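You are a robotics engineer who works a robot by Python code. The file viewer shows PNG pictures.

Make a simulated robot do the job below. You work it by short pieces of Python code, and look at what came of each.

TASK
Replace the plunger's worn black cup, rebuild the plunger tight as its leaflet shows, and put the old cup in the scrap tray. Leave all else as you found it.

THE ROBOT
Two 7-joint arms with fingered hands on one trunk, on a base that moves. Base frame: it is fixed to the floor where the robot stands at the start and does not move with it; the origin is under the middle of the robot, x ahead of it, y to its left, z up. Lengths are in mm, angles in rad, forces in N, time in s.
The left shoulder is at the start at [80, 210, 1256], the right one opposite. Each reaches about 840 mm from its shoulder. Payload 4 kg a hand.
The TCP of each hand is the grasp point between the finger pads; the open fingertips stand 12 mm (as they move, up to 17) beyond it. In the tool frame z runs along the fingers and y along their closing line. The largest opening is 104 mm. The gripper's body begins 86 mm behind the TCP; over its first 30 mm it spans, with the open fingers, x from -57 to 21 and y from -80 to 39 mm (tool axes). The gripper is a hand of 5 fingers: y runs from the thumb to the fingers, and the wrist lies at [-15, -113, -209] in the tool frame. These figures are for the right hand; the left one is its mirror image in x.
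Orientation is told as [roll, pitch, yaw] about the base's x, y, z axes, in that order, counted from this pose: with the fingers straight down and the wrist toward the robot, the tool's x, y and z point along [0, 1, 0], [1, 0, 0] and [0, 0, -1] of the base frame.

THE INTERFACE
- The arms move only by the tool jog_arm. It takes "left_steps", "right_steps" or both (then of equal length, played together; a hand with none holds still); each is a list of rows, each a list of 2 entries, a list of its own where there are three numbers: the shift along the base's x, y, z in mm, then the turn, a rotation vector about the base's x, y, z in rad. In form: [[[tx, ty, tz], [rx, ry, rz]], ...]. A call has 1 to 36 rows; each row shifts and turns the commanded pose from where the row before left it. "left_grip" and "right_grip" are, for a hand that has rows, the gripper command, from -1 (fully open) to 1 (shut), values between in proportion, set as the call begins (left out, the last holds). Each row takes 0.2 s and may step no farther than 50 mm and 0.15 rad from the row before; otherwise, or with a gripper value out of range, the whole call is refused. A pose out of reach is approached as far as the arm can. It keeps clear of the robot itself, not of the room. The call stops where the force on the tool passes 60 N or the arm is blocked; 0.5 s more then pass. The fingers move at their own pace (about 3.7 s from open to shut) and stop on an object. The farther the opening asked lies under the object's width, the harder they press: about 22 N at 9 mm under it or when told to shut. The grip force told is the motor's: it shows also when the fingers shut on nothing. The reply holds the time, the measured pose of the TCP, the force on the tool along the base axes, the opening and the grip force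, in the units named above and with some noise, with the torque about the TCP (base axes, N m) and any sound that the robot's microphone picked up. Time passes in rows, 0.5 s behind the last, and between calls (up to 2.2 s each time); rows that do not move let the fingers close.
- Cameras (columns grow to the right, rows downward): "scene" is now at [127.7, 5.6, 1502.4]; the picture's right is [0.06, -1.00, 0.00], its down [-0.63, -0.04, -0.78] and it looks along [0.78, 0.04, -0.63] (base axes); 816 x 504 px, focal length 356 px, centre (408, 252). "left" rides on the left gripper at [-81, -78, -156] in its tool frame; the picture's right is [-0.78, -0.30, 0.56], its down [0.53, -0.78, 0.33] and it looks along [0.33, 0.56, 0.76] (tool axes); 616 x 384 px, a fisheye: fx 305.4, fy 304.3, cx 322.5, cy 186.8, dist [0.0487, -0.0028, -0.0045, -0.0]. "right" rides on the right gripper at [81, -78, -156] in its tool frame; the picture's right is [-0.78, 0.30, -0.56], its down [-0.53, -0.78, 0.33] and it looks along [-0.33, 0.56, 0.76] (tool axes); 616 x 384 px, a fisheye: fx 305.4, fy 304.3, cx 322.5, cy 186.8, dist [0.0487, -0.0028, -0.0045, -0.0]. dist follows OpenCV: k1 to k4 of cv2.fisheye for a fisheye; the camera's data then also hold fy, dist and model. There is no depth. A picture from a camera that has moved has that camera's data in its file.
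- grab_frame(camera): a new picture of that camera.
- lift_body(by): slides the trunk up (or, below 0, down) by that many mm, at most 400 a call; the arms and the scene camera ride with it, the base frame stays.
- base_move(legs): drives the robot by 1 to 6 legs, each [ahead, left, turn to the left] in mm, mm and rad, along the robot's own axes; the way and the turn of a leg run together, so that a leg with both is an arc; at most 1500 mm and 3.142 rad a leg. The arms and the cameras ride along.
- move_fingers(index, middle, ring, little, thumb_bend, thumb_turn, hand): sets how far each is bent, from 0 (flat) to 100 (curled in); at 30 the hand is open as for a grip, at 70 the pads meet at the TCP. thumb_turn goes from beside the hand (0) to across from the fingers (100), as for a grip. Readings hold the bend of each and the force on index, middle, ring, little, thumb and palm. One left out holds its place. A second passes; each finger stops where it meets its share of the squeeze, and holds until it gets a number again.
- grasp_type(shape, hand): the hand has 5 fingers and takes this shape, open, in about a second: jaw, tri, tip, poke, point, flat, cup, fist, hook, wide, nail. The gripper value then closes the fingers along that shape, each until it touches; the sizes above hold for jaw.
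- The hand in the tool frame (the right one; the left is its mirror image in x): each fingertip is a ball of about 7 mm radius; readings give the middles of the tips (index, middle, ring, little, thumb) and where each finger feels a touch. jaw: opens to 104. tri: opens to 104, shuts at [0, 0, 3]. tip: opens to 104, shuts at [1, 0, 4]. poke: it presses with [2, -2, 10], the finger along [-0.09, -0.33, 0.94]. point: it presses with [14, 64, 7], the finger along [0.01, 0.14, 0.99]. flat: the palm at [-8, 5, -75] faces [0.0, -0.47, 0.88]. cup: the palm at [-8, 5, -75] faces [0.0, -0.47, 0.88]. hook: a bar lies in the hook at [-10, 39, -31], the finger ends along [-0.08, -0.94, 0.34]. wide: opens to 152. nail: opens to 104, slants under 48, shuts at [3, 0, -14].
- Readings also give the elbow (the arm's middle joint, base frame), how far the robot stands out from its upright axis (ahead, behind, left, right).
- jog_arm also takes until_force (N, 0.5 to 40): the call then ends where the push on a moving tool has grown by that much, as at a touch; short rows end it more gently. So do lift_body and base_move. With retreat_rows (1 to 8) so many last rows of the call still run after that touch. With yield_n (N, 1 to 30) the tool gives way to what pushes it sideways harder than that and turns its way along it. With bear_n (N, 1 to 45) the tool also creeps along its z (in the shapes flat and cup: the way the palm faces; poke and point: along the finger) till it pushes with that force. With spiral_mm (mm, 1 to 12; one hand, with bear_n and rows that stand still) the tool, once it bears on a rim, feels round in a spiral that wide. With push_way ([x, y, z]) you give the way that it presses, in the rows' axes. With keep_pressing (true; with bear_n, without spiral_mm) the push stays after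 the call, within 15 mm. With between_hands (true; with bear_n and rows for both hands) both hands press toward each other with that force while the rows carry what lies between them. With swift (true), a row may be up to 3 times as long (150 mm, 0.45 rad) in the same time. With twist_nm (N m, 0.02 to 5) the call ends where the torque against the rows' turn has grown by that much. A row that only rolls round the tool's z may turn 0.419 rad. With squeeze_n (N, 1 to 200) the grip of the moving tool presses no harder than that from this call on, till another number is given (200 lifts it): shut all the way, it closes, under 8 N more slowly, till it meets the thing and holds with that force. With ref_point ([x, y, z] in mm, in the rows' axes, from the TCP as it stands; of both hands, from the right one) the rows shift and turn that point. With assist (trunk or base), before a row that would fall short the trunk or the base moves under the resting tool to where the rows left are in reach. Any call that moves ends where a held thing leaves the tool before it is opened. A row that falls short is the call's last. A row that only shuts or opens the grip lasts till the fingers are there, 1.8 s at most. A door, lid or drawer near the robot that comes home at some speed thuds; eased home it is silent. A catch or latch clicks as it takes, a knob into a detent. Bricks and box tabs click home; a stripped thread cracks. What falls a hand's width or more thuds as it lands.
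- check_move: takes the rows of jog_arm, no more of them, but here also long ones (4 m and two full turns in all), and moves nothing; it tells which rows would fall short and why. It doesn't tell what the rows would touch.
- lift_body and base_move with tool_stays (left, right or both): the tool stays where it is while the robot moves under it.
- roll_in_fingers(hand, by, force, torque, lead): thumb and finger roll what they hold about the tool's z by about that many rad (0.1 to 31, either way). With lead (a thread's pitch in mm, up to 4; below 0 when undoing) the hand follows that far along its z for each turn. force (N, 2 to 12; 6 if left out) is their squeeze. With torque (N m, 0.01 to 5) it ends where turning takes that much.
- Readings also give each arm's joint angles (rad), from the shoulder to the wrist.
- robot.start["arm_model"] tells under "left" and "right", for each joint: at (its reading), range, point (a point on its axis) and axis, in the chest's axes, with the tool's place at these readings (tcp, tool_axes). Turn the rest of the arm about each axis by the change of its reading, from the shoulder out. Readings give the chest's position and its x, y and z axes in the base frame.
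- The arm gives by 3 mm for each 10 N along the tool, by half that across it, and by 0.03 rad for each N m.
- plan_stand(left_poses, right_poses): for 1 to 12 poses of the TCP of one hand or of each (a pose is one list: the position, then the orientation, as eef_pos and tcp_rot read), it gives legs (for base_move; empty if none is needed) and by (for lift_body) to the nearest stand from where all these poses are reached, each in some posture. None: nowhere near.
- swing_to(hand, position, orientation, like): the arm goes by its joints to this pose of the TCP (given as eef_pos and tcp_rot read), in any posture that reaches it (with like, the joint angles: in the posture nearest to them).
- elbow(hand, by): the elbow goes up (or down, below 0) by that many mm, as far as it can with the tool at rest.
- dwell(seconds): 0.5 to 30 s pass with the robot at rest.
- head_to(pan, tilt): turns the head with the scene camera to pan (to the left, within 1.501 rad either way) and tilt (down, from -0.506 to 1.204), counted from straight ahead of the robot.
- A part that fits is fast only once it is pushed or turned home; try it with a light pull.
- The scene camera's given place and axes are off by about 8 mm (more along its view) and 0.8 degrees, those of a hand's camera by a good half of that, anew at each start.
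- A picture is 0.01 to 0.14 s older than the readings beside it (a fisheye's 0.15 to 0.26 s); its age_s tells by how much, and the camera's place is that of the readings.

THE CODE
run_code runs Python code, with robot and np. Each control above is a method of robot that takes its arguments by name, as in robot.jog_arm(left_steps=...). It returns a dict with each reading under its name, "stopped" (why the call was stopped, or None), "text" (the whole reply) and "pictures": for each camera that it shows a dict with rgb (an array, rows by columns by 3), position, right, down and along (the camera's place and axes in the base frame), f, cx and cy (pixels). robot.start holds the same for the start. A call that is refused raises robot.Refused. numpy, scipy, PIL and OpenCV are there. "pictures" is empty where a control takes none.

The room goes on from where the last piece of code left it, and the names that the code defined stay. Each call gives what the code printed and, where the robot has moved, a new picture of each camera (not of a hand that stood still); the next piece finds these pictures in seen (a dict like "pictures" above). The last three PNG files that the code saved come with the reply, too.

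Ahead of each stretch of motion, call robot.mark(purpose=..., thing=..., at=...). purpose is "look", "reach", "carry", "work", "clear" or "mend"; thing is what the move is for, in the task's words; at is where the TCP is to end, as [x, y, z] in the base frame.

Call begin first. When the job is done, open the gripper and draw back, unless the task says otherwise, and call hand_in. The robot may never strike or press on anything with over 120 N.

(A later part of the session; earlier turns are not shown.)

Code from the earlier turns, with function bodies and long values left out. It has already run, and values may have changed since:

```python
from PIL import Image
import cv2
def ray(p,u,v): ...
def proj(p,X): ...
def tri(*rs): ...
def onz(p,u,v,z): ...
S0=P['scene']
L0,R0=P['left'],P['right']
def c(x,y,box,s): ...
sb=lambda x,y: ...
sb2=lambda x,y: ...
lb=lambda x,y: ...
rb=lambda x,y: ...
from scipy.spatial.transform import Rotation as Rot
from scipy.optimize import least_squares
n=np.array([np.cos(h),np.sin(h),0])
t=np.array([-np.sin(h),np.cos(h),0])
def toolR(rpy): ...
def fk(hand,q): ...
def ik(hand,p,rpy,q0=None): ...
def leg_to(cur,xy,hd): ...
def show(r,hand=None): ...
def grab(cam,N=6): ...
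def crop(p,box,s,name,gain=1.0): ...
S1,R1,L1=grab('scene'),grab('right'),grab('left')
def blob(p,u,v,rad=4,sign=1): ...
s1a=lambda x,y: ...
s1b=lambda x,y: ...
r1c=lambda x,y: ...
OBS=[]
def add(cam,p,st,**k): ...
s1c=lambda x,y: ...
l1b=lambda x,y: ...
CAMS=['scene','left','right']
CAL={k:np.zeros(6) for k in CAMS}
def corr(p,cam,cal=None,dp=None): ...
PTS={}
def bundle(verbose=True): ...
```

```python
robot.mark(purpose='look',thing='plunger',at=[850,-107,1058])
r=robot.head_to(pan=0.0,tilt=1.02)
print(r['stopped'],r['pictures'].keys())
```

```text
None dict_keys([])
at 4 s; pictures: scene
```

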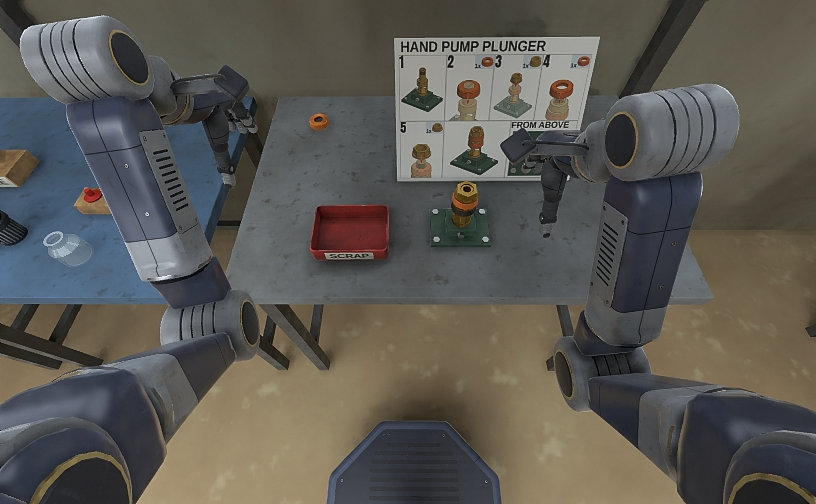

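```python
S2=grab('scene')
robot.mark(purpose='reach',thing='plunger',at=[1042,-52,1058])
r=robot.base_move(legs=[[198,0,0]])
print(r['text'])
S3,R3,L3=grab('scene'),grab('right'),grab('left')
crop(S2,(390,30,605,190),6.5,'a.png')
```

```text
time_s: 6.2
left_eef_pos: [995.9, 401.4, 1068.8]
left_tcp_rot: [-0.001, 0.003, 0.271]
left_contact_force: [0.0, -0.9, 0.0]
left_torque: [0.02, 0.0, 0.02]
left_grip_width: 103.6
left_finger_force: 0.0
left_shape: jaw
left_bend: [30.0, 30.0, 30.0, 30.0, 30.0, 97.0]
left_finger forces: [0.1, 0.0, 0.1, 0.0, 0.1, 0.0]
left_fingertips: [[-5.7, 58.5, 2.7], [11.0, 59.0, 4.3], [27.9, 59.9, -0.4], [42.4, 57.4, -18.9], [-0.4, -59.0, 2.6]]
left_joint angles: [0.248, 0.763, -0.023, 1.754, 0.159, -1.878, -0.129]
left_elbow: [739.3, 311.7, 1028.0]
right_eef_pos: [1042.8, -54.0, 1057.8]
right_tcp_rot: [0.0, 0.004, 0.275]
right_contact_force: [-0.6, 0.9, 1.1]
right_torque: [0.0, 0.0, -0.04]
right_grip_width: 103.5
right_finger_force: 0.1
right_shape: jaw
right_bend: [30.0, 30.0, 30.0, 30.0, 30.0, 97.0]
right_finger forces: [0.1, 0.1, 0.0, 0.0, 0.0, 0.0]
right_fingertips: [[6.4, 58.3, 3.0], [-11.5, 58.7, 3.8], [-28.1, 58.3, 0.3], [-43.1, 57.0, -19.6], [0.4, -59.0, 2.0]]
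right_joint angles: [0.105, 0.579, -0.209, 2.093, 0.052, -2.018, 0.148]
right_elbow: [831.6, -171.3, 995.2]
trunk travel left (down, up): [-631.0, 209.0]
robot x, y, heading: [546.9, -13.6, 0.275]
stands out: [616.0, 270.0, 338.0, 281.0]
chest position: [553.3, -10.1, 1256.4]
chest axes: [[0.9629, 0.2697, -0.0035], [-0.2697, 0.9629, -0.0002], [0.0033, 0.0012, 1.0]]
head pan, tilt: [0.0, 1.021]
at 6 s; pictures: scene, right, left, a.png
```

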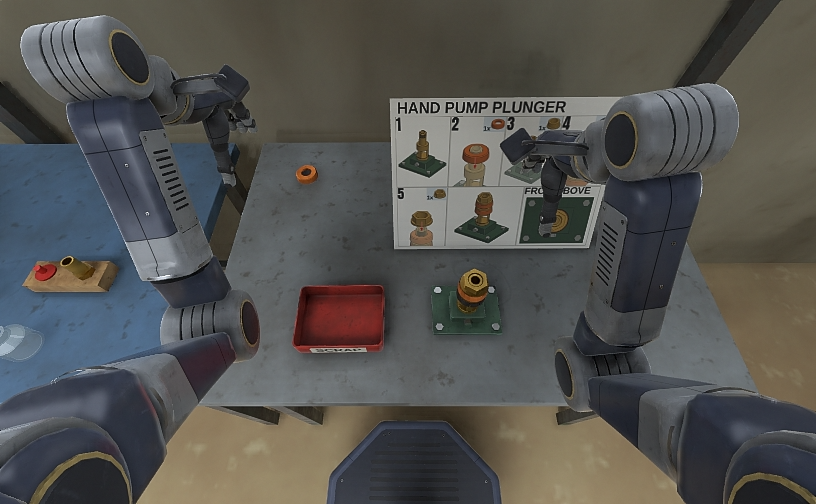

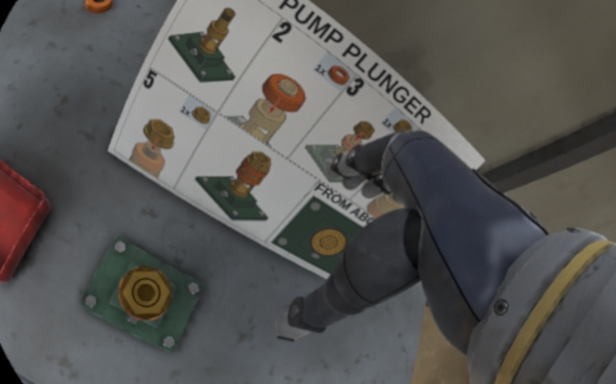

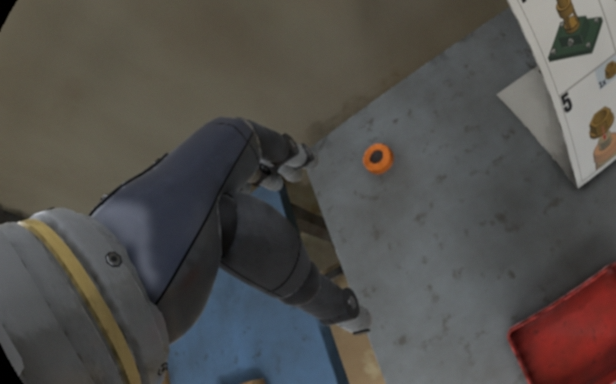

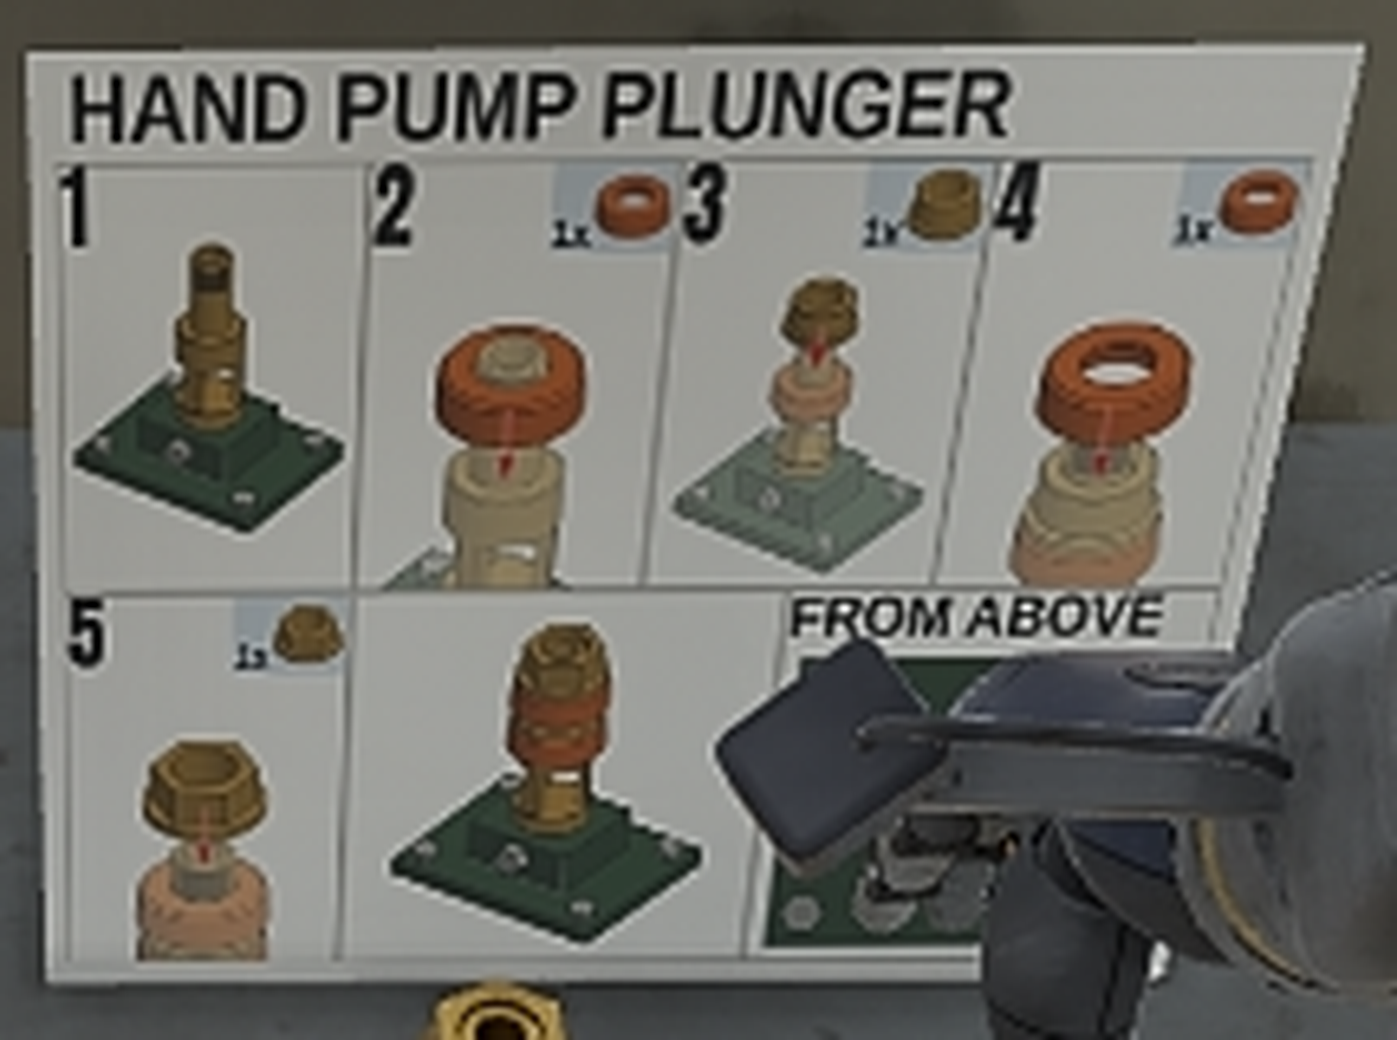

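```python
crop(R3,(70,225,215,360),8,'a.png',1.3)
crop(S3,(280,150,520,365),6,'b.png',1.2)
crop(L3,(340,70,616,384),4,'c.png',1.2)
```

```text
at 6 s; pictures: a.png, b.png, c.png
```

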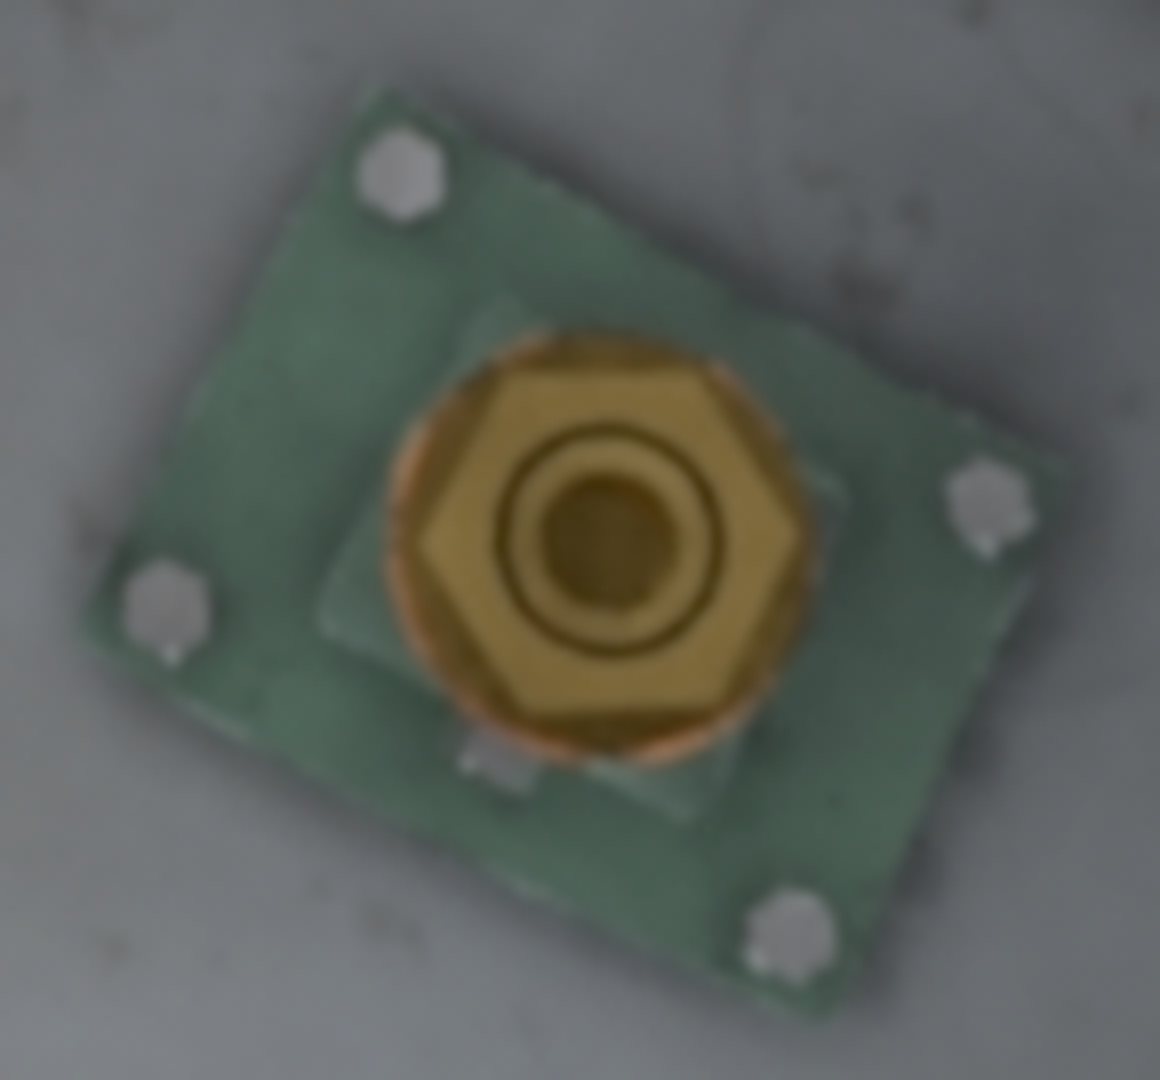

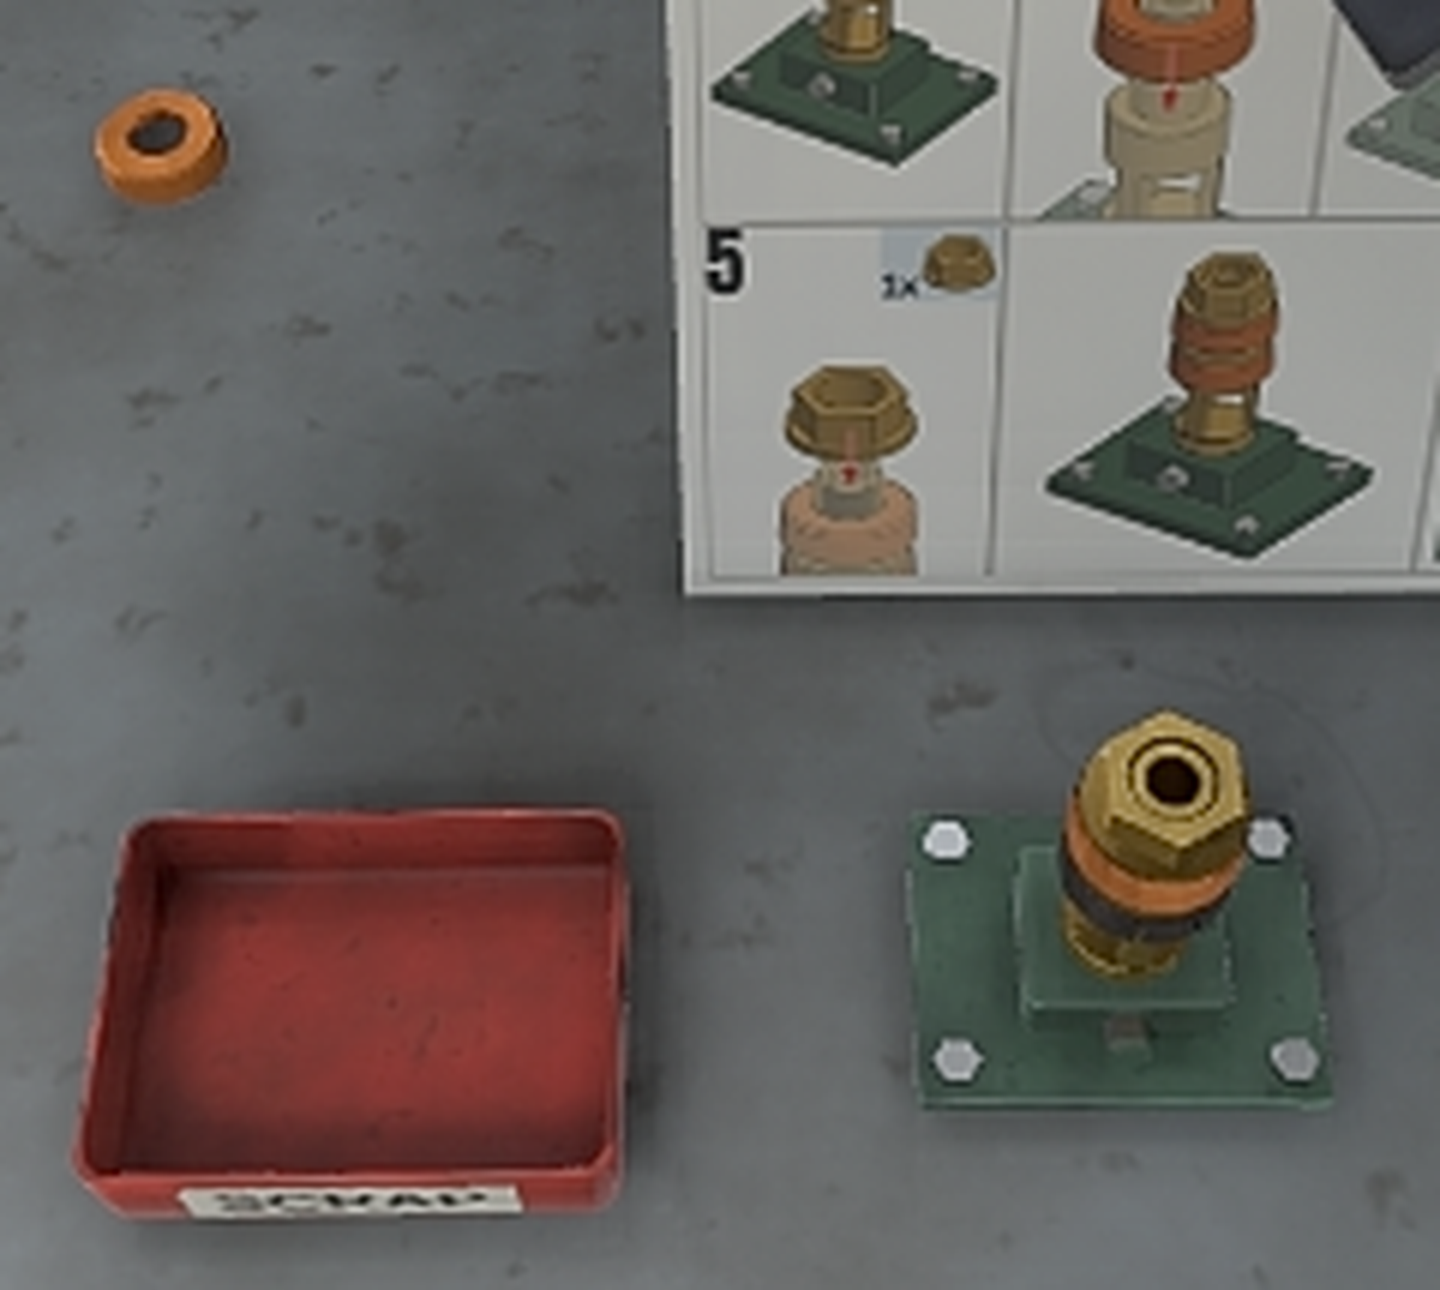

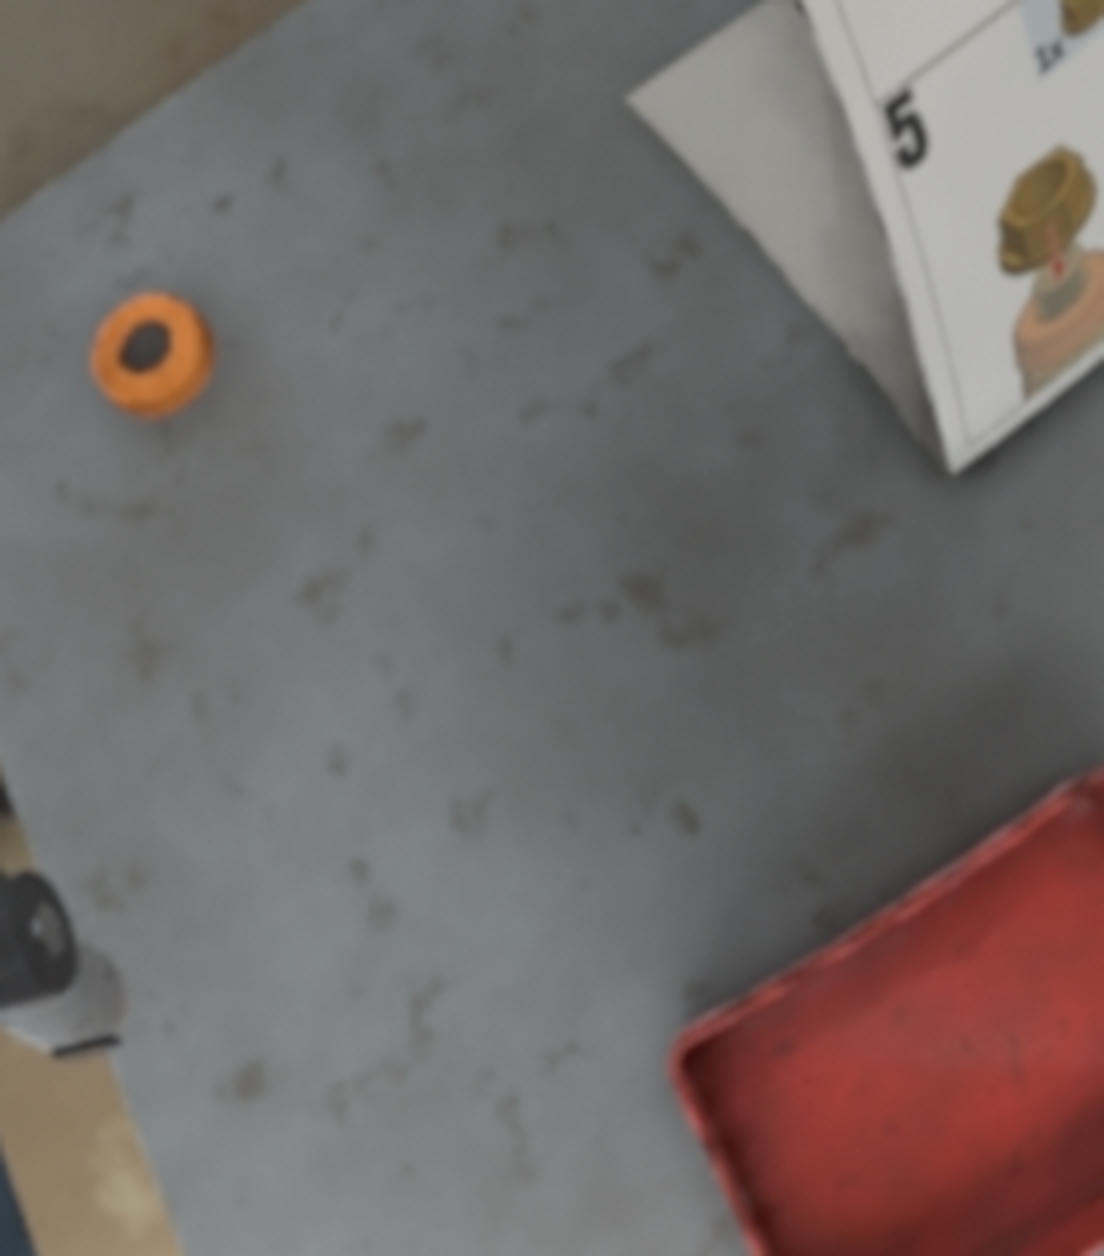

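```python
r3=lambda x,y:c(x,y,(70,225),8); s3=lambda x,y:c(x,y,(280,150),6); l3=lambda x,y:c(x,y,(340,70),4)
add('right',R3,3,BL=r3(403,174),BR=r3(990,503),FL=r3(167,607),FR=r3(791,934),hole=r3(610,541),t5=r3(866,285),h1=r3(705,368),h2=r3(803,535),h3=r3(716,706),h4=r3(522,714),h5=r3(416,546),h6=r3(507,371),t7=r3(973,10))
add('scene',S3,3,BL=s3(946,841),BR=s3(1269,839),FL=s3(957,1059),FR=s3(1295,1059),hole=s3(1172,779),t5=s3(961,697),t1=s3(387,537),t2=s3(294,711),t3=s3(321,71),t4=s3(309,326),t6=s3(586,593),t7=s3(1127,661),cup=s3(157,133),lBL=s3(685,597),h1=s3(1168,709),h2=s3(1240,742),h3=s3(1250,811),h4=s3(1177,847),h5=s3(1104,812),h6=s3(1099,743))
add('left',L3,3,cup=l3(145,346),t1=l3(643,590),t2=l3(685,818),t3=l3(222,204),t4=l3(405,432),t6=l3(860,530),lBL=l3(953,476))
add('right',R1,1,h1=r1c(393,481),h2=r1c(431,543),h3=r1c(397,599),h4=r1c(328,593),h5=r1c(289,532),h6=r1c(324,474))
bundle()
Rc=corr(R3,'right');zh=np.mean([PTS['h%d'%i][2] for i in range(1,7)])
H=np.array([onz(Rc,*o[4],zh) for o in OBS if o[1] is R3 and o[3][0]=='h' and o[3]!='hole']);C=H.mean(0)
print(C,np.linalg.norm(H-C,axis=1),np.arctan2((H-C)[:,1],(H-C)[:,0])%(np.pi/3))
for nm,a,b,z in (('bore',(610,470),(610,613),zh),('stem',(610,435),(610,648),zh),('nutbore',(610,421),(610,661),zh),('cup',(600,328),(606,767),zh-28)):
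    print(nm,np.linalg.norm(onz(Rc,*r3(*a),z)-onz(Rc,*r3(*b),z)))
```

```text
scene [-1.7 -4.8 17. ] [-0.0027 -0.0088 -0.0023]
left [ 2.   0.7 -4.2] [-0.0045  0.0015  0.0011]
right [ 7.5  0.2 -4.5] [-0.0049 -0.0022  0.0074]
zt 795.1 3.0 rms [('s', 0.27), ('l', 0.36), ('r', 0.27), ('s', 0.17), ('r', 0.4), ('l', 0.23), ('r', 10.79), ('s', 0.32), ('l', 0.13)]
BL [977.1  55.6 809.6] nt 955.7 -210.9 sd [2.5 2.7 2.9]
BR [1006.8  -47.4  809.6] nt 956.4 -318.1 sd [2.6 2.8 2.9]
FL [903.4  34.5 809.5] nt 879.0 -211.2 sd [2.4 2.7 2.9]
FR [932.7 -68.3 809.6] nt 879.4 -318.2 sd [2.6 2.8 2.9]
cup [1199.2  444.6  811.3] nt 1274.7 103.5 sd [2.9 2.6 3.7]
h1 [ 9.771e+02 -1.000e-01  9.306e+02] nt 940.6 -264.5 sd [2.5 2.6 3.1]
h2 [971.2 -21.1 931.3] nt 929.3 -283.1 sd [2.5 2.7 3. ]
h3 [950.5 -26.9 929.4] nt 907.8 -283.1 sd [2.5 2.7 3. ]
h4 [935.2 -11.9 928.3] nt 897.1 -264.5 sd [2.5 2.7 3. ]
h5 [940.4   8.9 927.2] nt 907.8 -245.9 sd [2.4 2.6 3. ]
h6 [961.3  15.2 929.3] nt 929.5 -245.5 sd [2.4 2.6 3. ]
hole [955.7  -5.9 928.6] nt 918.5 -264.2 sd [2.5 2.6 2.9]
lBL [1050.8  171.   797.6] nt 1057.9 -119.7 sd [2.5 2.6 3.1]
lBR [1168.2 -237.4  797.1] nt 1060.4 -544.6 sd [16.4  4.7 10.3]
lTL [1196.7  213.3 1062.4] nt 1209.7 -118.5 sd [8.3 3.4 5.2]
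lTR [1298.  -191.  1070.5] nt 1197.9 -535.1 sd [8.1 3.5 4.4]
trBL [894.3 307.  840.2] nt 944.0 53.6 sd [2.6 2.6 4.4]
trBR [944.1 160.  832.8] nt 952.1 -101.4 sd [2.8 2.6 3.9]
trFL [786.1 272.3 841.2] nt 830.4 49.4 sd [2.2 2.5 3.6]
trFR [834.4 126.6 834.4] nt 837.5 -103.9 sd [2.4 2.6 3.3]
[956.63333333  -5.41666667 929.4       ] [22.16419159 21.67374884 21.41069956 21.66513456 21.68051481 21.66651923] [0.25154432 0.27104328 0.2621941  0.26065195 0.288438   0.27806041]
bore 15.71368830033231
stem 23.496808293893928
nutbore 26.402462006411447
cup 52.91445927154505
at 6 s; pictures: none, as the robot has not moved
```

```python
OBS[:]=[o for o in OBS if o[3]!='t7']
bundle(False);print(CAL,PTS['zt'],PTS['hole'],PTS['cup'])
ch=np.array(r['chest position']);hd=0.273
def tochest(X,dz=0): return Rot.from_euler('z',-hd).apply(np.array(X)-ch-[0,0,dz])
qR=np.array(r['right_joint angles']);qL=np.array(r['left_joint angles'])
for dz in (0,-80):
  print('trunk',dz)
  for yaw in (-0.8,-0.255,0.27,0.79,1.3,1.84):
    print(yaw,[ik('right',tochest([956,-5,z],dz),[0,0,yaw-hd],qR) for z in (920,980)])
  for yaw in (0.27,0.5): print('L cup',ik('left',tochest([1199,444,806],dz),[0,0,yaw-hd],qL))
  for yaw in (0.27,-0.3,-0.8): print('L pl',ik('left',tochest([956,-5,960],dz),[0,0,yaw-hd],qL))
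```

```text
{'scene': array([-1.89682881e+00, -4.55059784e+00,  1.68649549e+01, -2.42281932e-03,
       -8.46795033e-03, -2.52159899e-03]), 'left': array([ 1.95651136e+00,  7.10538239e-01, -4.19119179e+00, -4.36917180e-03,
        1.55039225e-03,  1.11054959e-03]), 'right': array([ 7.49839242e+00,  2.92944833e-01, -4.46168661e+00, -4.84706006e-03,
       -2.11664490e-03,  7.43560869e-03])} 794.937087788014 [955.67283188  -5.95692862 928.67893236] [1199.37297294  444.5676338   811.23360133]
trunk 0
-0.8 [(array([-1.12,  0.32,  0.53,  1.8 , -0.9 , -1.99,  1.27]), 0.0), (array([-1.28,  0.53,  0.75,  1.87, -1.15, -1.99,  1.01]), 0.0)]
-0.255 [(array([-0.18,  0.11, -0.48,  2.02, -0.56, -1.81,  0.97]), 0.0), (array([-0.59,  0.26, -0.05,  2.1 , -0.63, -1.99,  0.79]), 0.0)]
0.27 [(array([-0.06, -0.03, -0.37,  2.14, -0.26, -1.51,  0.36]), 0.0), (array([-0.06,  0.17, -0.4 ,  2.23, -0.22, -1.79,  0.36]), 0.0)]
0.79 [(array([ 0.07, -0.01, -0.24,  2.12,  0.21, -1.5 , -0.3 ]), 0.0), (array([ 0.09,  0.18, -0.27,  2.21,  0.24, -1.75, -0.2 ]), 0.0)]
1.3 [(array([ 0.17,  0.13, -0.19,  1.98,  0.56, -1.7 , -0.81]), 0.0), (array([ 0.17,  0.3 , -0.2 ,  2.06,  0.62, -1.89, -0.65]), 0.0)]
1.84 [(array([ 0.19,  0.32, -0.21,  1.76,  0.78, -1.94, -1.22]), 0.0), (array([ 0.41,  0.49, -0.49,  1.83,  0.99, -1.99, -0.97]), 0.0)]
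L cup (array([ 0.12,  1.13, -0.01,  0.05,  0.16, -0.54, -0.22]), 8.7)
L cup (array([ 0.08,  1.13, -0.17,  0.05, -0.02, -0.54,  0.28]), 6.1)
L pl (array([-0.61,  0.53, -0.49,  1.69, -0.33, -1.83,  0.94]), 0.0)
L pl (array([-0.43,  0.44, -0.48,  1.81, -0.01, -1.59,  0.36]), 0.0)
L pl (array([-0.32,  0.47, -0.42,  1.76,  0.37, -1.55, -0.2 ]), 0.0)
trunk -80
-0.8 [(array([-1.29,  0.6 ,  0.76,  1.89, -1.23, -1.99,  0.94]), 0.0), (array([-1.27,  0.82,  0.75,  1.9 , -1.45, -1.99,  0.74]), 0.0)]
-0.255 [(array([-0.9 ,  0.34,  0.31,  2.11, -0.75, -1.99,  0.65]), 0.0), (array([-1.15,  0.65,  0.6 ,  2.13, -1.05, -1.99,  0.32]), 0.0)]
0.27 [(array([-0.07,  0.25, -0.4 ,  2.24, -0.2 , -1.89,  0.37]), 0.0), (array([-1.04,  0.61,  0.68,  2.26, -0.62, -1.99, -0.15]), 0.0)]
0.79 [(array([ 0.08,  0.26, -0.28,  2.23,  0.26, -1.84, -0.16]), 0.0), (array([ 0.43,  0.62, -0.67,  2.24,  0.56, -1.99,  0.19]), 0.0)]
1.3 [(array([ 0.16,  0.36, -0.2 ,  2.07,  0.65, -1.95, -0.6 ]), 0.0), (array([ 0.43,  0.64, -0.51,  2.09,  0.92, -1.99, -0.29]), 0.0)]
1.84 [(array([ 0.46,  0.57, -0.56,  1.84,  1.07, -1.99, -0.89]), 0.0), (array([ 0.51,  0.79, -0.63,  1.86,  1.29, -1.99, -0.68]), 0.0)]
L cup (array([ 0.13,  1.09, -0.04,  0.39,  0.13, -0.84, -0.16]), 0.0)
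L cup (array([ 0.1 ,  1.07, -0.11,  0.42, -0.04, -0.86,  0.23]), 0.0)
L pl (array([-0.88,  0.69, -0.13,  1.73, -0.49, -1.99,  0.7 ]), 0.0)
L pl (array([-0.49,  0.66, -0.41,  1.85,  0.06, -1.85,  0.36]), 0.0)
L pl (array([-0.38,  0.68, -0.35,  1.8 ,  0.43, -1.78, -0.11]), 0.0)
at 6 s; pictures: none, as the robot has not moved
```

```python
ST={'r':r}
def upd(x): ST['r']=x; return x
def state(N=1):
    rs=[robot.grab_frame(camera='scene') for i in range(N)]
    return rs[-1]
def pose(hand): return np.array(ST['r'][hand+'_eef_pos'],float),np.array(ST['r'][hand+'_tcp_rot'],float)
def path_rows(p0,rpy0,wps,rpy1=None,step=35,rstep=.12,ease=True,rot_span=(0,1)):
    pts=np.array([p0]+[np.array(w,float) for w in wps]);sl=np.linalg.norm(np.diff(pts,axis=0),axis=1);cs=np.r_[0,np.cumsum(sl)]
    rv=np.zeros(3) if rpy1 is None else (Rot.from_euler('xyz',rpy1)*Rot.from_euler('xyz',rpy0).inv()).as_rotvec()
    k=1.3 if ease else 1
    N=int(max(1,np.ceil(k*cs[-1]/step),np.ceil(k*np.linalg.norm(rv)/rstep/(rot_span[1]-rot_span[0]))))
    u=np.linspace(0,1,N+1)
    if ease: u=u-0.3*np.sin(2*np.pi*u)/(2*np.pi)
    X=np.stack([np.interp(u*cs[-1],cs,pts[:,i]) for i in range(3)],1)
    w=np.clip((u-rot_span[0])/(rot_span[1]-rot_span[0]),0,1)
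    return [[(X[i+1]-X[i]).tolist(),(rv*(w[i+1]-w[i])).tolist()] for i in range(N)]
def gv(w): return float(np.clip(1-2*w/104,-1,1))
def jog(hand,rows,grip=None,**kw):
    kw[hand+'_steps']=rows
    if grip is not None: kw[hand+'_grip']=grip
    return upd(robot.jog_arm(**kw))
def go(hand,wps,rpy=None,grip=None,step=40,rstep=.13,ease=True,rot_span=(0,1),**kw):
    p0,r0=pose(hand)
    return jog(hand,path_rows(p0,r0,wps,rpy,step,rstep,ease,rot_span),grip,**kw)
Z=[[0,0,0],[0,0,0]]
def rep(x,hand):
    print('\n'.join(l for l in x['text'].split('\n') if not l.startswith(('left_' if hand=='right' else 'right_','chest axes','stands','robot x','head pan','trunk tr',hand+'_elbow',hand+'_shape'))));print()
robot.mark(purpose='reach',thing="plunger's nut",at=[956,-5,965])
upd(robot.grasp_type(shape='tip',hand='right'))
r=go('right',[[956,-5.5,965]],[0,0,0.79],grip=gv(64));rep(r,'right')
R4,S4=grab('right'),grab('scene')
crop(R4,(190,130,400,350),5,'a.png',1.3)
```

```text
time_s: 9.4
right_eef_pos: [956.6, -6.8, 964.7]
right_tcp_rot: [-0.004, 0.001, 0.788]
right_contact_force: [0.8, 0.5, -1.1]
right_torque: [-0.01, 0.0, 0.0]
right_grip_width: 65.8
right_finger_force: 0.1
right_bend: [45.0, 93.0, 95.0, 96.0, 45.0, 100.0]
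right_finger forces: [0.0, 0.1, 0.0, 0.1, 0.0, 0.0]
right_fingertips: [[0.2, 38.9, 4.6], [-9.2, -4.1, -46.8], [-23.9, -7.4, -54.6], [-36.8, -7.6, -61.2], [-0.3, -40.4, 3.1]]
right_joint angles: [0.106, 0.12, -0.288, 2.204, 0.227, -1.691, -0.225]
right joints allow a turn about the tool's z of: [1.047, -3.84]
chest position: [553.0, -9.9, 1256.8]
at 9 s; pictures: scene, right, a.png
```

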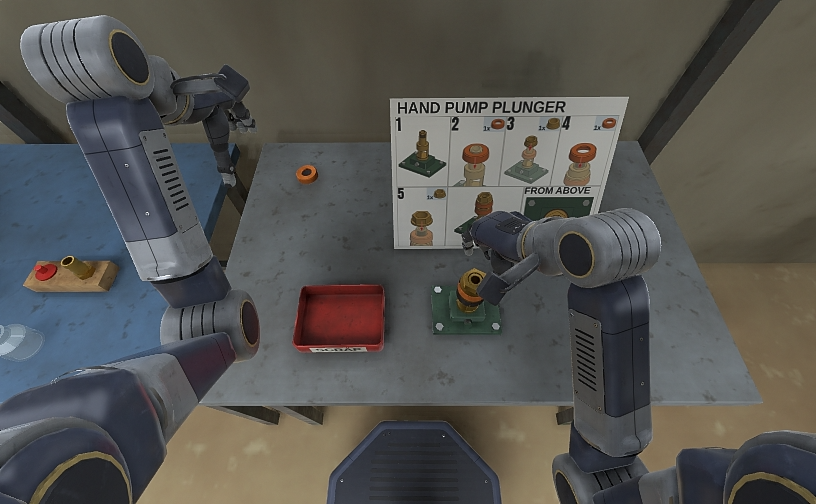

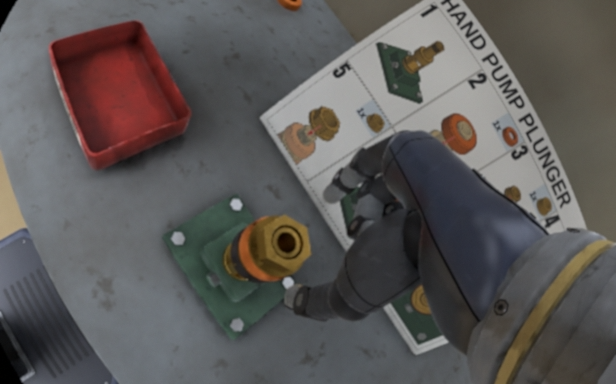

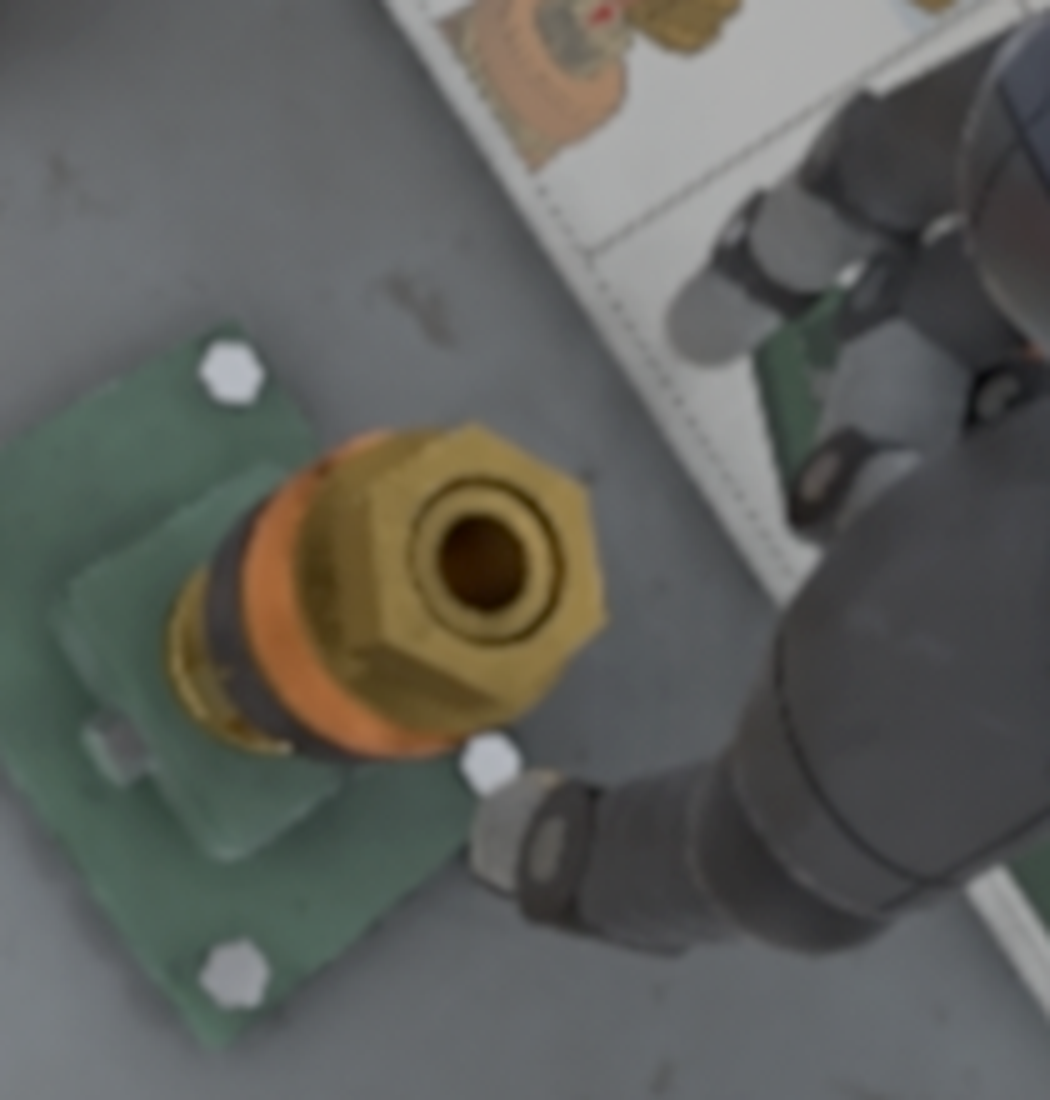

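```python
r4=lambda x,y:c(x,y,(190,130),5)
def autoadd(cam,p,st,uvs,names=None):
    pc=corr(p,cam);nms=[k for k in (names or PTS) if k!='zt'];pr=proj(pc,[PTS[k] for k in nms]);out={}
    for uv in uvs:
        d=np.linalg.norm(pr-uv,axis=1);i=d.argmin();print(nms[i],(np.array(uv)-pr[i]).round(1),end='; ')
        if d[i]<9: out[nms[i]]=uv
    print();add(cam,p,st,**out)
autoadd('right',R4,4,[r4(*a) for a in [(232,372),(490,763),(235,974),(483,563),(477,421),(587,491),(608,620),(507,706),(382,641),(371,496),(418,303)]]+[blob(R4,178,238,9)])
bundle()
def overlay(p,cam,circs,box,s,name,pts=(),gain=1.3):
    pc=corr(p,cam);a=(255*(p['rgb']/255.)**(1/gain)).astype(np.uint8)
    im=np.array(Image.fromarray(a).crop(box).resize((int((box[2]-box[0])*s),int((box[3]-box[1])*s)),Image.LANCZOS))
    th=np.linspace(0,2*np.pi,48,endpoint=False)
    cols=[(0,255,0),(0,255,255),(255,0,255),(255,255,255),(255,0,0),(80,120,255),(255,255,0)]
    for i,(C,rad) in enumerate(circs):
        uv=(proj(pc,np.array(C)+rad*np.stack([np.cos(th),np.sin(th),0*th],1))+.5-box[:2])*s
        for q in uv: cv2.circle(im,(int(q[0]),int(q[1])),2,cols[i%7],-1)
    for X in pts:
        q=(proj(pc,X)[0]+.5-box[:2])*s;cv2.drawMarker(im,(int(q[0]),int(q[1])),(255,0,0),cv2.MARKER_CROSS,16,2)
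    Image.fromarray(im).save(name)
def tips(x,hand):
    return np.array(x[hand+'_eef_pos'])+np.array(x[hand+'_fingertips'])@toolR(x[hand+'_tcp_rot']).T
A=PTS['hole'].copy()
cs=[(A+[0,0,dz],rad) for dz,rad in ((0,12),(-16,24),(-20,24),(-24,26),(-36,26),(-56,26))]
overlay(R4,'right',cs,(210,170,360,320),7,'a.png',tips(r,'right')[[0,4]])
overlay(S0,'scene',cs,(413,215,453,265),20,'b.png')
```

```text
BL [ 1.4 -4.3]; BR [ 0.8 -4.5]; FR [ 1.4 -4.7]; hole [ 1.3 -6.4]; h6 [ 2.9 -5.9]; t7 [ 0.8 -0.2]; h2 [ 0.8 -7.4]; h3 [ 1.8 -7. ]; h4 [ 2.7 -7.3]; h5 [ 4.3 -6.7]; t5 [-0.2 -5.2]; FL [ 1.3 -4.8]; 
scene [-7.2 -2.7 16.9] [-0.0024 -0.0096 -0.0004]
left [-0.7  4.2 -4.6] [-0.0063 -0.0012  0.0044]
right [ 1.1 -0.7 -8.4] [-0.0055 -0.0017  0.009 ]
zt 797.0 2.9 rms [('s', 0.28), ('l', 0.35), ('r', 0.27), ('s', 0.18), ('r', 0.41), ('l', 0.22), ('r', 11.34), ('s', 0.35), ('l', 0.14), ('r', 0.38)]
BL [972.2  61.2 810.8] nt 952.5 -204.2 sd [1.4 1.5 2.8]
BR [1001.6  -41.5  810.8] nt 953.0 -310.9 sd [1.5 1.6 2.8]
FL [898.6  40.3 810.8] nt 876.0 -204.3 sd [1.4 1.5 2.7]
FR [927.8 -62.3 810.8] nt 876.4 -311.1 sd [1.5 1.5 2.8]
cup [1193.9  448.5  813.5] nt 1270.7 108.8 sd [2.3 2.  3.5]
h1 [972.1   5.6 931.7] nt 937.3 -257.7 sd [1.4 1.5 3. ]
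h2 [966.3 -15.  931.7] nt 926.2 -275.9 sd [1.4 1.5 2.8]
h3 [945.6 -21.1 930.3] nt 904.6 -276.1 sd [1.4 1.5 2.8]
h4 [930.4  -6.1 929.9] nt 894.1 -257.6 sd [1.4 1.5 2.8]
h5 [935.8  14.3 929.7] nt 904.7 -239.5 sd [1.4 1.5 2.8]
h6 [956.4  20.5 930.9] nt 926.3 -239.0 sd [1.4 1.5 2.8]
hole [ 9.508e+02 -2.000e-01  9.292e+02] nt 915.3 -257.4 sd [1.4 1.5 2.7]
lBL [1045.9  176.2  799. ] nt 1054.6 -113.4 sd [1.6 1.5 2.9]
lBR [1161.9 -230.9  798.5] nt 1056.1 -536.7 sd [16.1  3.8 10.1]
lTL [1191.1  217.6 1063.1] nt 1205.5 -112.8 sd [7.9 2.9 5.1]
lTR [1288.9 -184.6 1071.8] nt 1190.8 -526.5 sd [7.3 2.4 4.2]
trBL [890.2 311.7 841.7] nt 941.3 59.2 sd [2.1 1.8 4.3]
trBR [939.4 165.2 834.4] nt 949.0 -95.2 sd [2.  1.6 3.8]
trFL [782.2 277.1 842.8] nt 828.0 55.1 sd [1.5 1.7 3.5]
trFR [830.1 131.9 835.9] nt 834.8 -97.6 sd [1.6 1.6 3.2]
at 9 s; pictures: a.png, b.png
```

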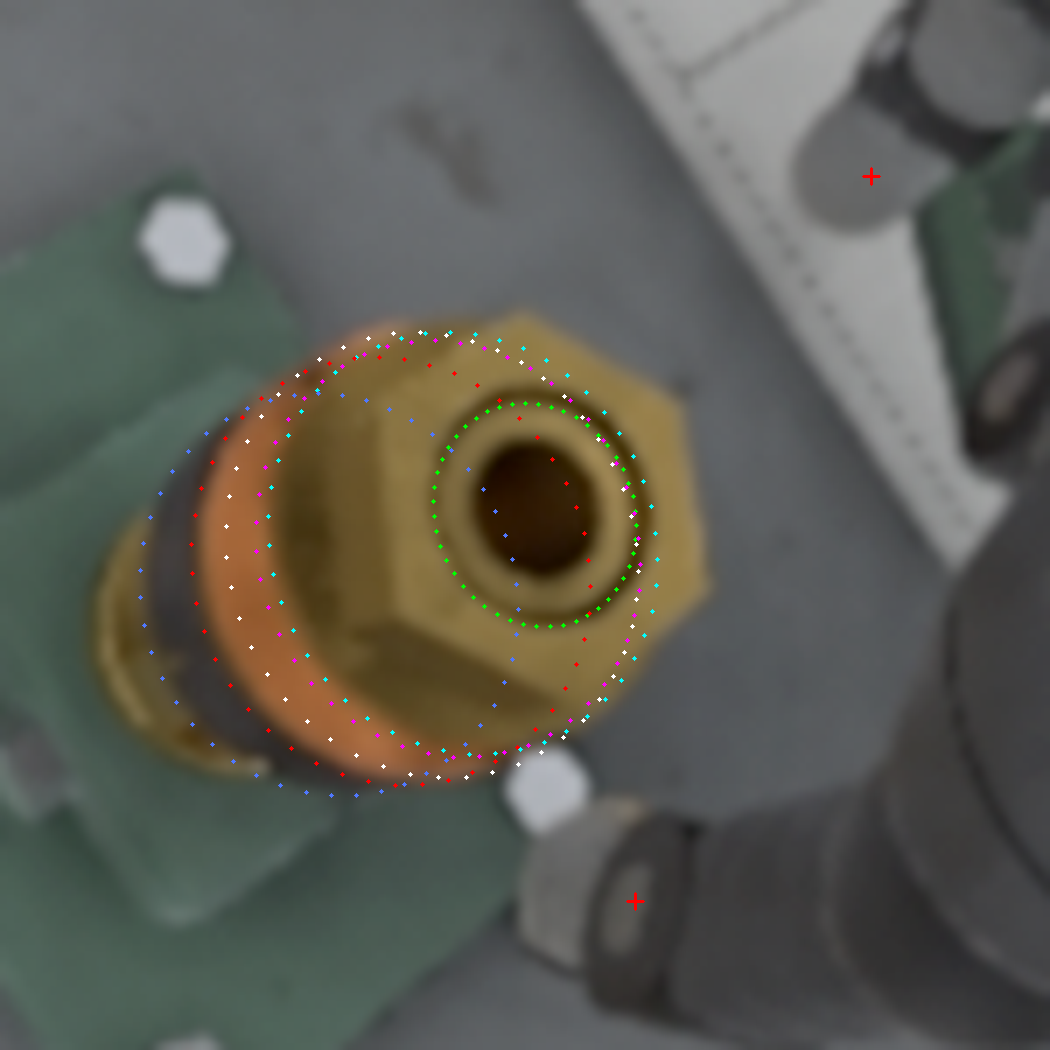

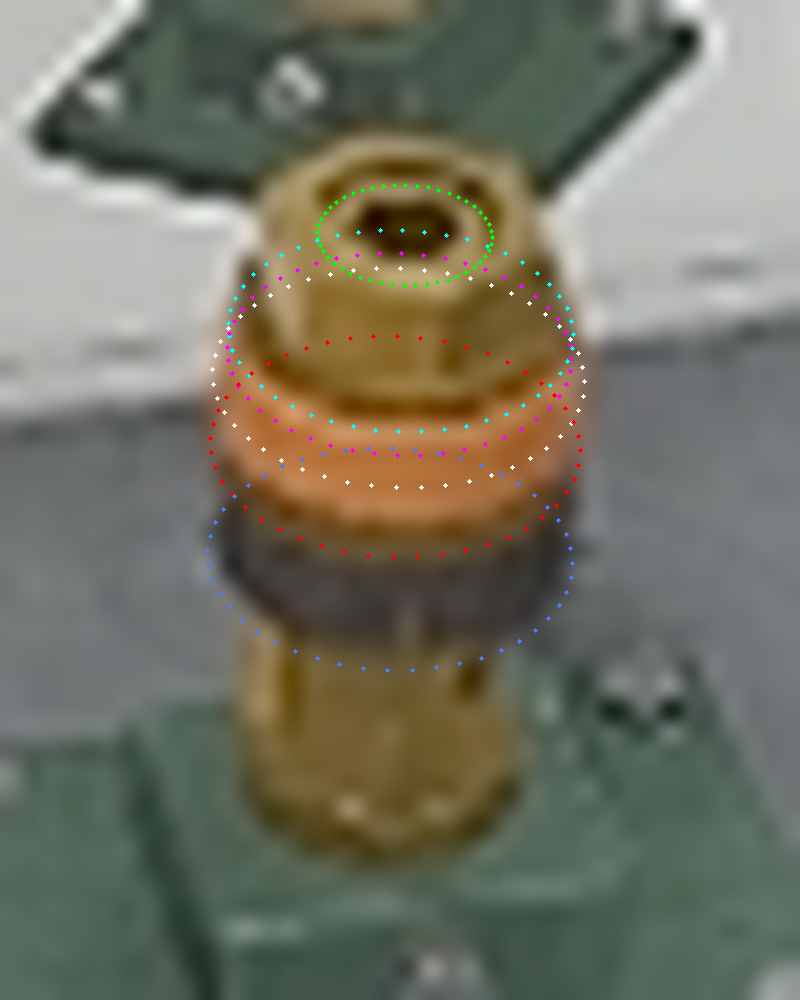

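```python
OBS[:]=[(o[0],o[1],o[2],'h1' if o[3]=='t7' else o[3],o[4]) for o in OBS if not(o[3]=='t5' and o[1] is R3)]
PTS.pop('t7',None)
TIE=[('right',R4,tips(r,'right')[0],np.array(c(855,172,(210,170),7)))]
import inspect
def bundle(verbose=True,only=None):
    names=sorted({o[3] for o in OBS if sum(1 for x in OBS if x[3]==o[3])>1})
    X0=[PTS[nm] if nm in PTS else tri(*[ray(corr(o[1],o[0]),*o[4]) for o in OBS if o[3]==nm])[0] for nm in names]
    pics=[]
    for o in OBS:
        if not any(o[1] is q[1] for q in pics): pics.append((o[0],o[1]))
    grp=[(cam,p,[names.index(o[3]) for o in OBS if o[1] is p and o[3] in names],np.array([o[4] for o in OBS if o[1] is p and o[3] in names])) for cam,p in pics]
    sig=np.r_[[6,6,12],[.01]*3,[3,3,6],[.006]*3,[3,3,6],[.006]*3];ps=np.r_[[.4]*3,[.0008]*3]
    npic=len(grp)
    def un(x):
        return {k:(x[:18]*sig)[6*i:6*i+6] for i,k in enumerate(CAMS)},x[18],x[19:19+6*npic].reshape(-1,6)*ps,x[19+6*npic:].reshape(-1,3)
    def f(x,raw=False):
        cal,zt,dp,X=un(x);res=[]
        for j,(cam,p,idx,uv) in enumerate(grp): res.append((proj(corr(p,cam,cal,dp[j]),X[idx])-uv).ravel())
        if raw: return res
        ex=[(X[i,2]-zt)/.3 for i,nm in enumerate(names) if nm[0]=='t' and nm[1].isdigit()]
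        for gr in (('FL','FR','BL','BR'),['h%d'%i for i in range(1,7)]):
            b=[X[names.index(k),2] for k in gr];ex+=list((np.array(b)-np.mean(b))/.3)
        for cam,p,Xt,uv in TIE: ex+=list((proj(corr(p,cam,cal),Xt)[0]-uv)/1.5)
        ex+=[g(zt,dict(zip(names,X))) for g in EXTRA]
        return np.r_[np.concatenate(res)/.4,x[:18],x[19:19+6*npic],ex]
    s=least_squares(f,np.r_[np.concatenate([CAL[k] for k in CAMS])/sig,PTS['zt'],np.zeros(6*npic),np.ravel(X0)],loss='soft_l1',f_scale=2)
    cal,zt,dp,X=un(s.x);CAL.update(cal);PTS.update(dict(zip(names,X)));PTS['zt']=zt
    sd=np.sqrt(np.diag(np.linalg.inv(s.jac.T@s.jac)))
    if verbose:
        for k in CAMS: print(k,cal[k][:3].round(1),cal[k][3:].round(4))
        print('zt',round(zt,1),round(sd[18],1),'rms',[(g[0][0],round(float(np.sqrt(np.mean(r**2))),2)) for g,r in zip(grp,f(s.x,True))])
        for nm,x,e in zip(names,X,sd[19+6*npic:].reshape(-1,3)):
            if nm in (only or ('hole','cup','h1','h4','FL')): print(nm,x.round(1),'sd',e.round(1))
EXTRA=[]
np.set_printoptions(suppress=True)
bundle()
print(np.mean([PTS[k] for k in ('FL','FR','BL','BR')],0),np.mean([PTS['h%d'%i] for i in range(1,7)],0))
```

```text
scene [-6.5 -3.  15.2] [-0.0015 -0.0098 -0.0002]
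left [-1.   3.6 -6.3] [-0.006  -0.0019  0.0047]
right [  2.1  -0.5 -10.1] [-0.0052 -0.0006  0.0092]
zt 798.8 2.2 rms [('s', 0.29), ('l', 0.37), ('r', 0.27), ('s', 0.2), ('r', 0.5), ('l', 0.23), ('r', 0.23), ('s', 0.33), ('l', 0.16), ('r', 0.33)]
FL [898.6  39.7 812.3] sd [1.1 1.  2. ]
cup [1193.9  448.1  815.5] sd [2.1 1.6 2.9]
h1 [971.9   4.7 932.1] sd [1.2 0.9 1.9]
h4 [930.1  -6.8 932.1] sd [1.1 0.9 1.9]
hole [950.6  -0.8 930.9] sd [1.2 0.9 1.9]
[950.07747485  -1.23771231 812.34889141] [950.98732407  -1.00883135 932.17817631]
at 9 s; pictures: none, as the robot has not moved
```

```python
AX=np.array([950.6,-1.0])
robot.mark(purpose='reach',thing="plunger's nut",at=[950.6,-1,932])
r=go('right',[[*AX,950],[*AX,932]],[0,0,0.79],grip=gv(54),step=20);show(r,'right')
R5=grab('right',3)
r=jog('right',[Z],grip=1);rep(r,'right')
R6=grab('right',3)
crop(R5,(230,150,400,320),6,'a.png',1.3);crop(R6,(230,150,400,320),6,'b.png',1.3)
```

```text
{'stopped': None, 'time_s': 10.5, 'right_eef_pos': [950.5, -1.0, 932.0], 'right_tcp_rot': [0.005, 0.0, 0.789], 'right_contact_force': [0.4, -0.1, 0.1], 'right_torque': [0.01, -0.04, 0.02], 'right_grip_width': 47.7, 'right_finger_force': 0.1, 'right_finger forces': [0.0, 0.0, 0.1, 0.0, 0.0, 0.0]}
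time_s: 12.5
right_eef_pos: [951.5, -2.7, 932.1]
right_tcp_rot: [0.003, -0.004, 0.785]
right_contact_force: [1.0, -1.8, 0.9]
right_mean force: [0.04, 0.09, 0.06]
right_torque: [0.11, -0.08, -0.06]
right_grip_width: 32.4
right_finger_force: 21.9
right_bend: [58.0, 97.0, 98.0, 100.0, 58.0, 100.0]
right_finger forces: [22.3, 0.0, 0.1, 0.1, 19.6, 0.0]
right_fingertips: [[7.3, 21.9, 3.8], [-9.4, -3.5, -52.9], [-25.2, -6.5, -60.3], [-35.7, -6.5, -65.6], [-1.7, -20.6, 2.0]]
right_touch: [[6.8, 18.8, 6.0], -, -, -, [-0.9, -17.0, 2.4]]
right_joint angles: [0.103, 0.005, -0.291, 2.166, 0.197, -1.543, -0.264]
right joints allow a turn about the tool's z of: [1.222, -3.84]
chest position: [552.7, -10.4, 1256.4]
at 12 s; pictures: scene, right, a.png, b.png
```

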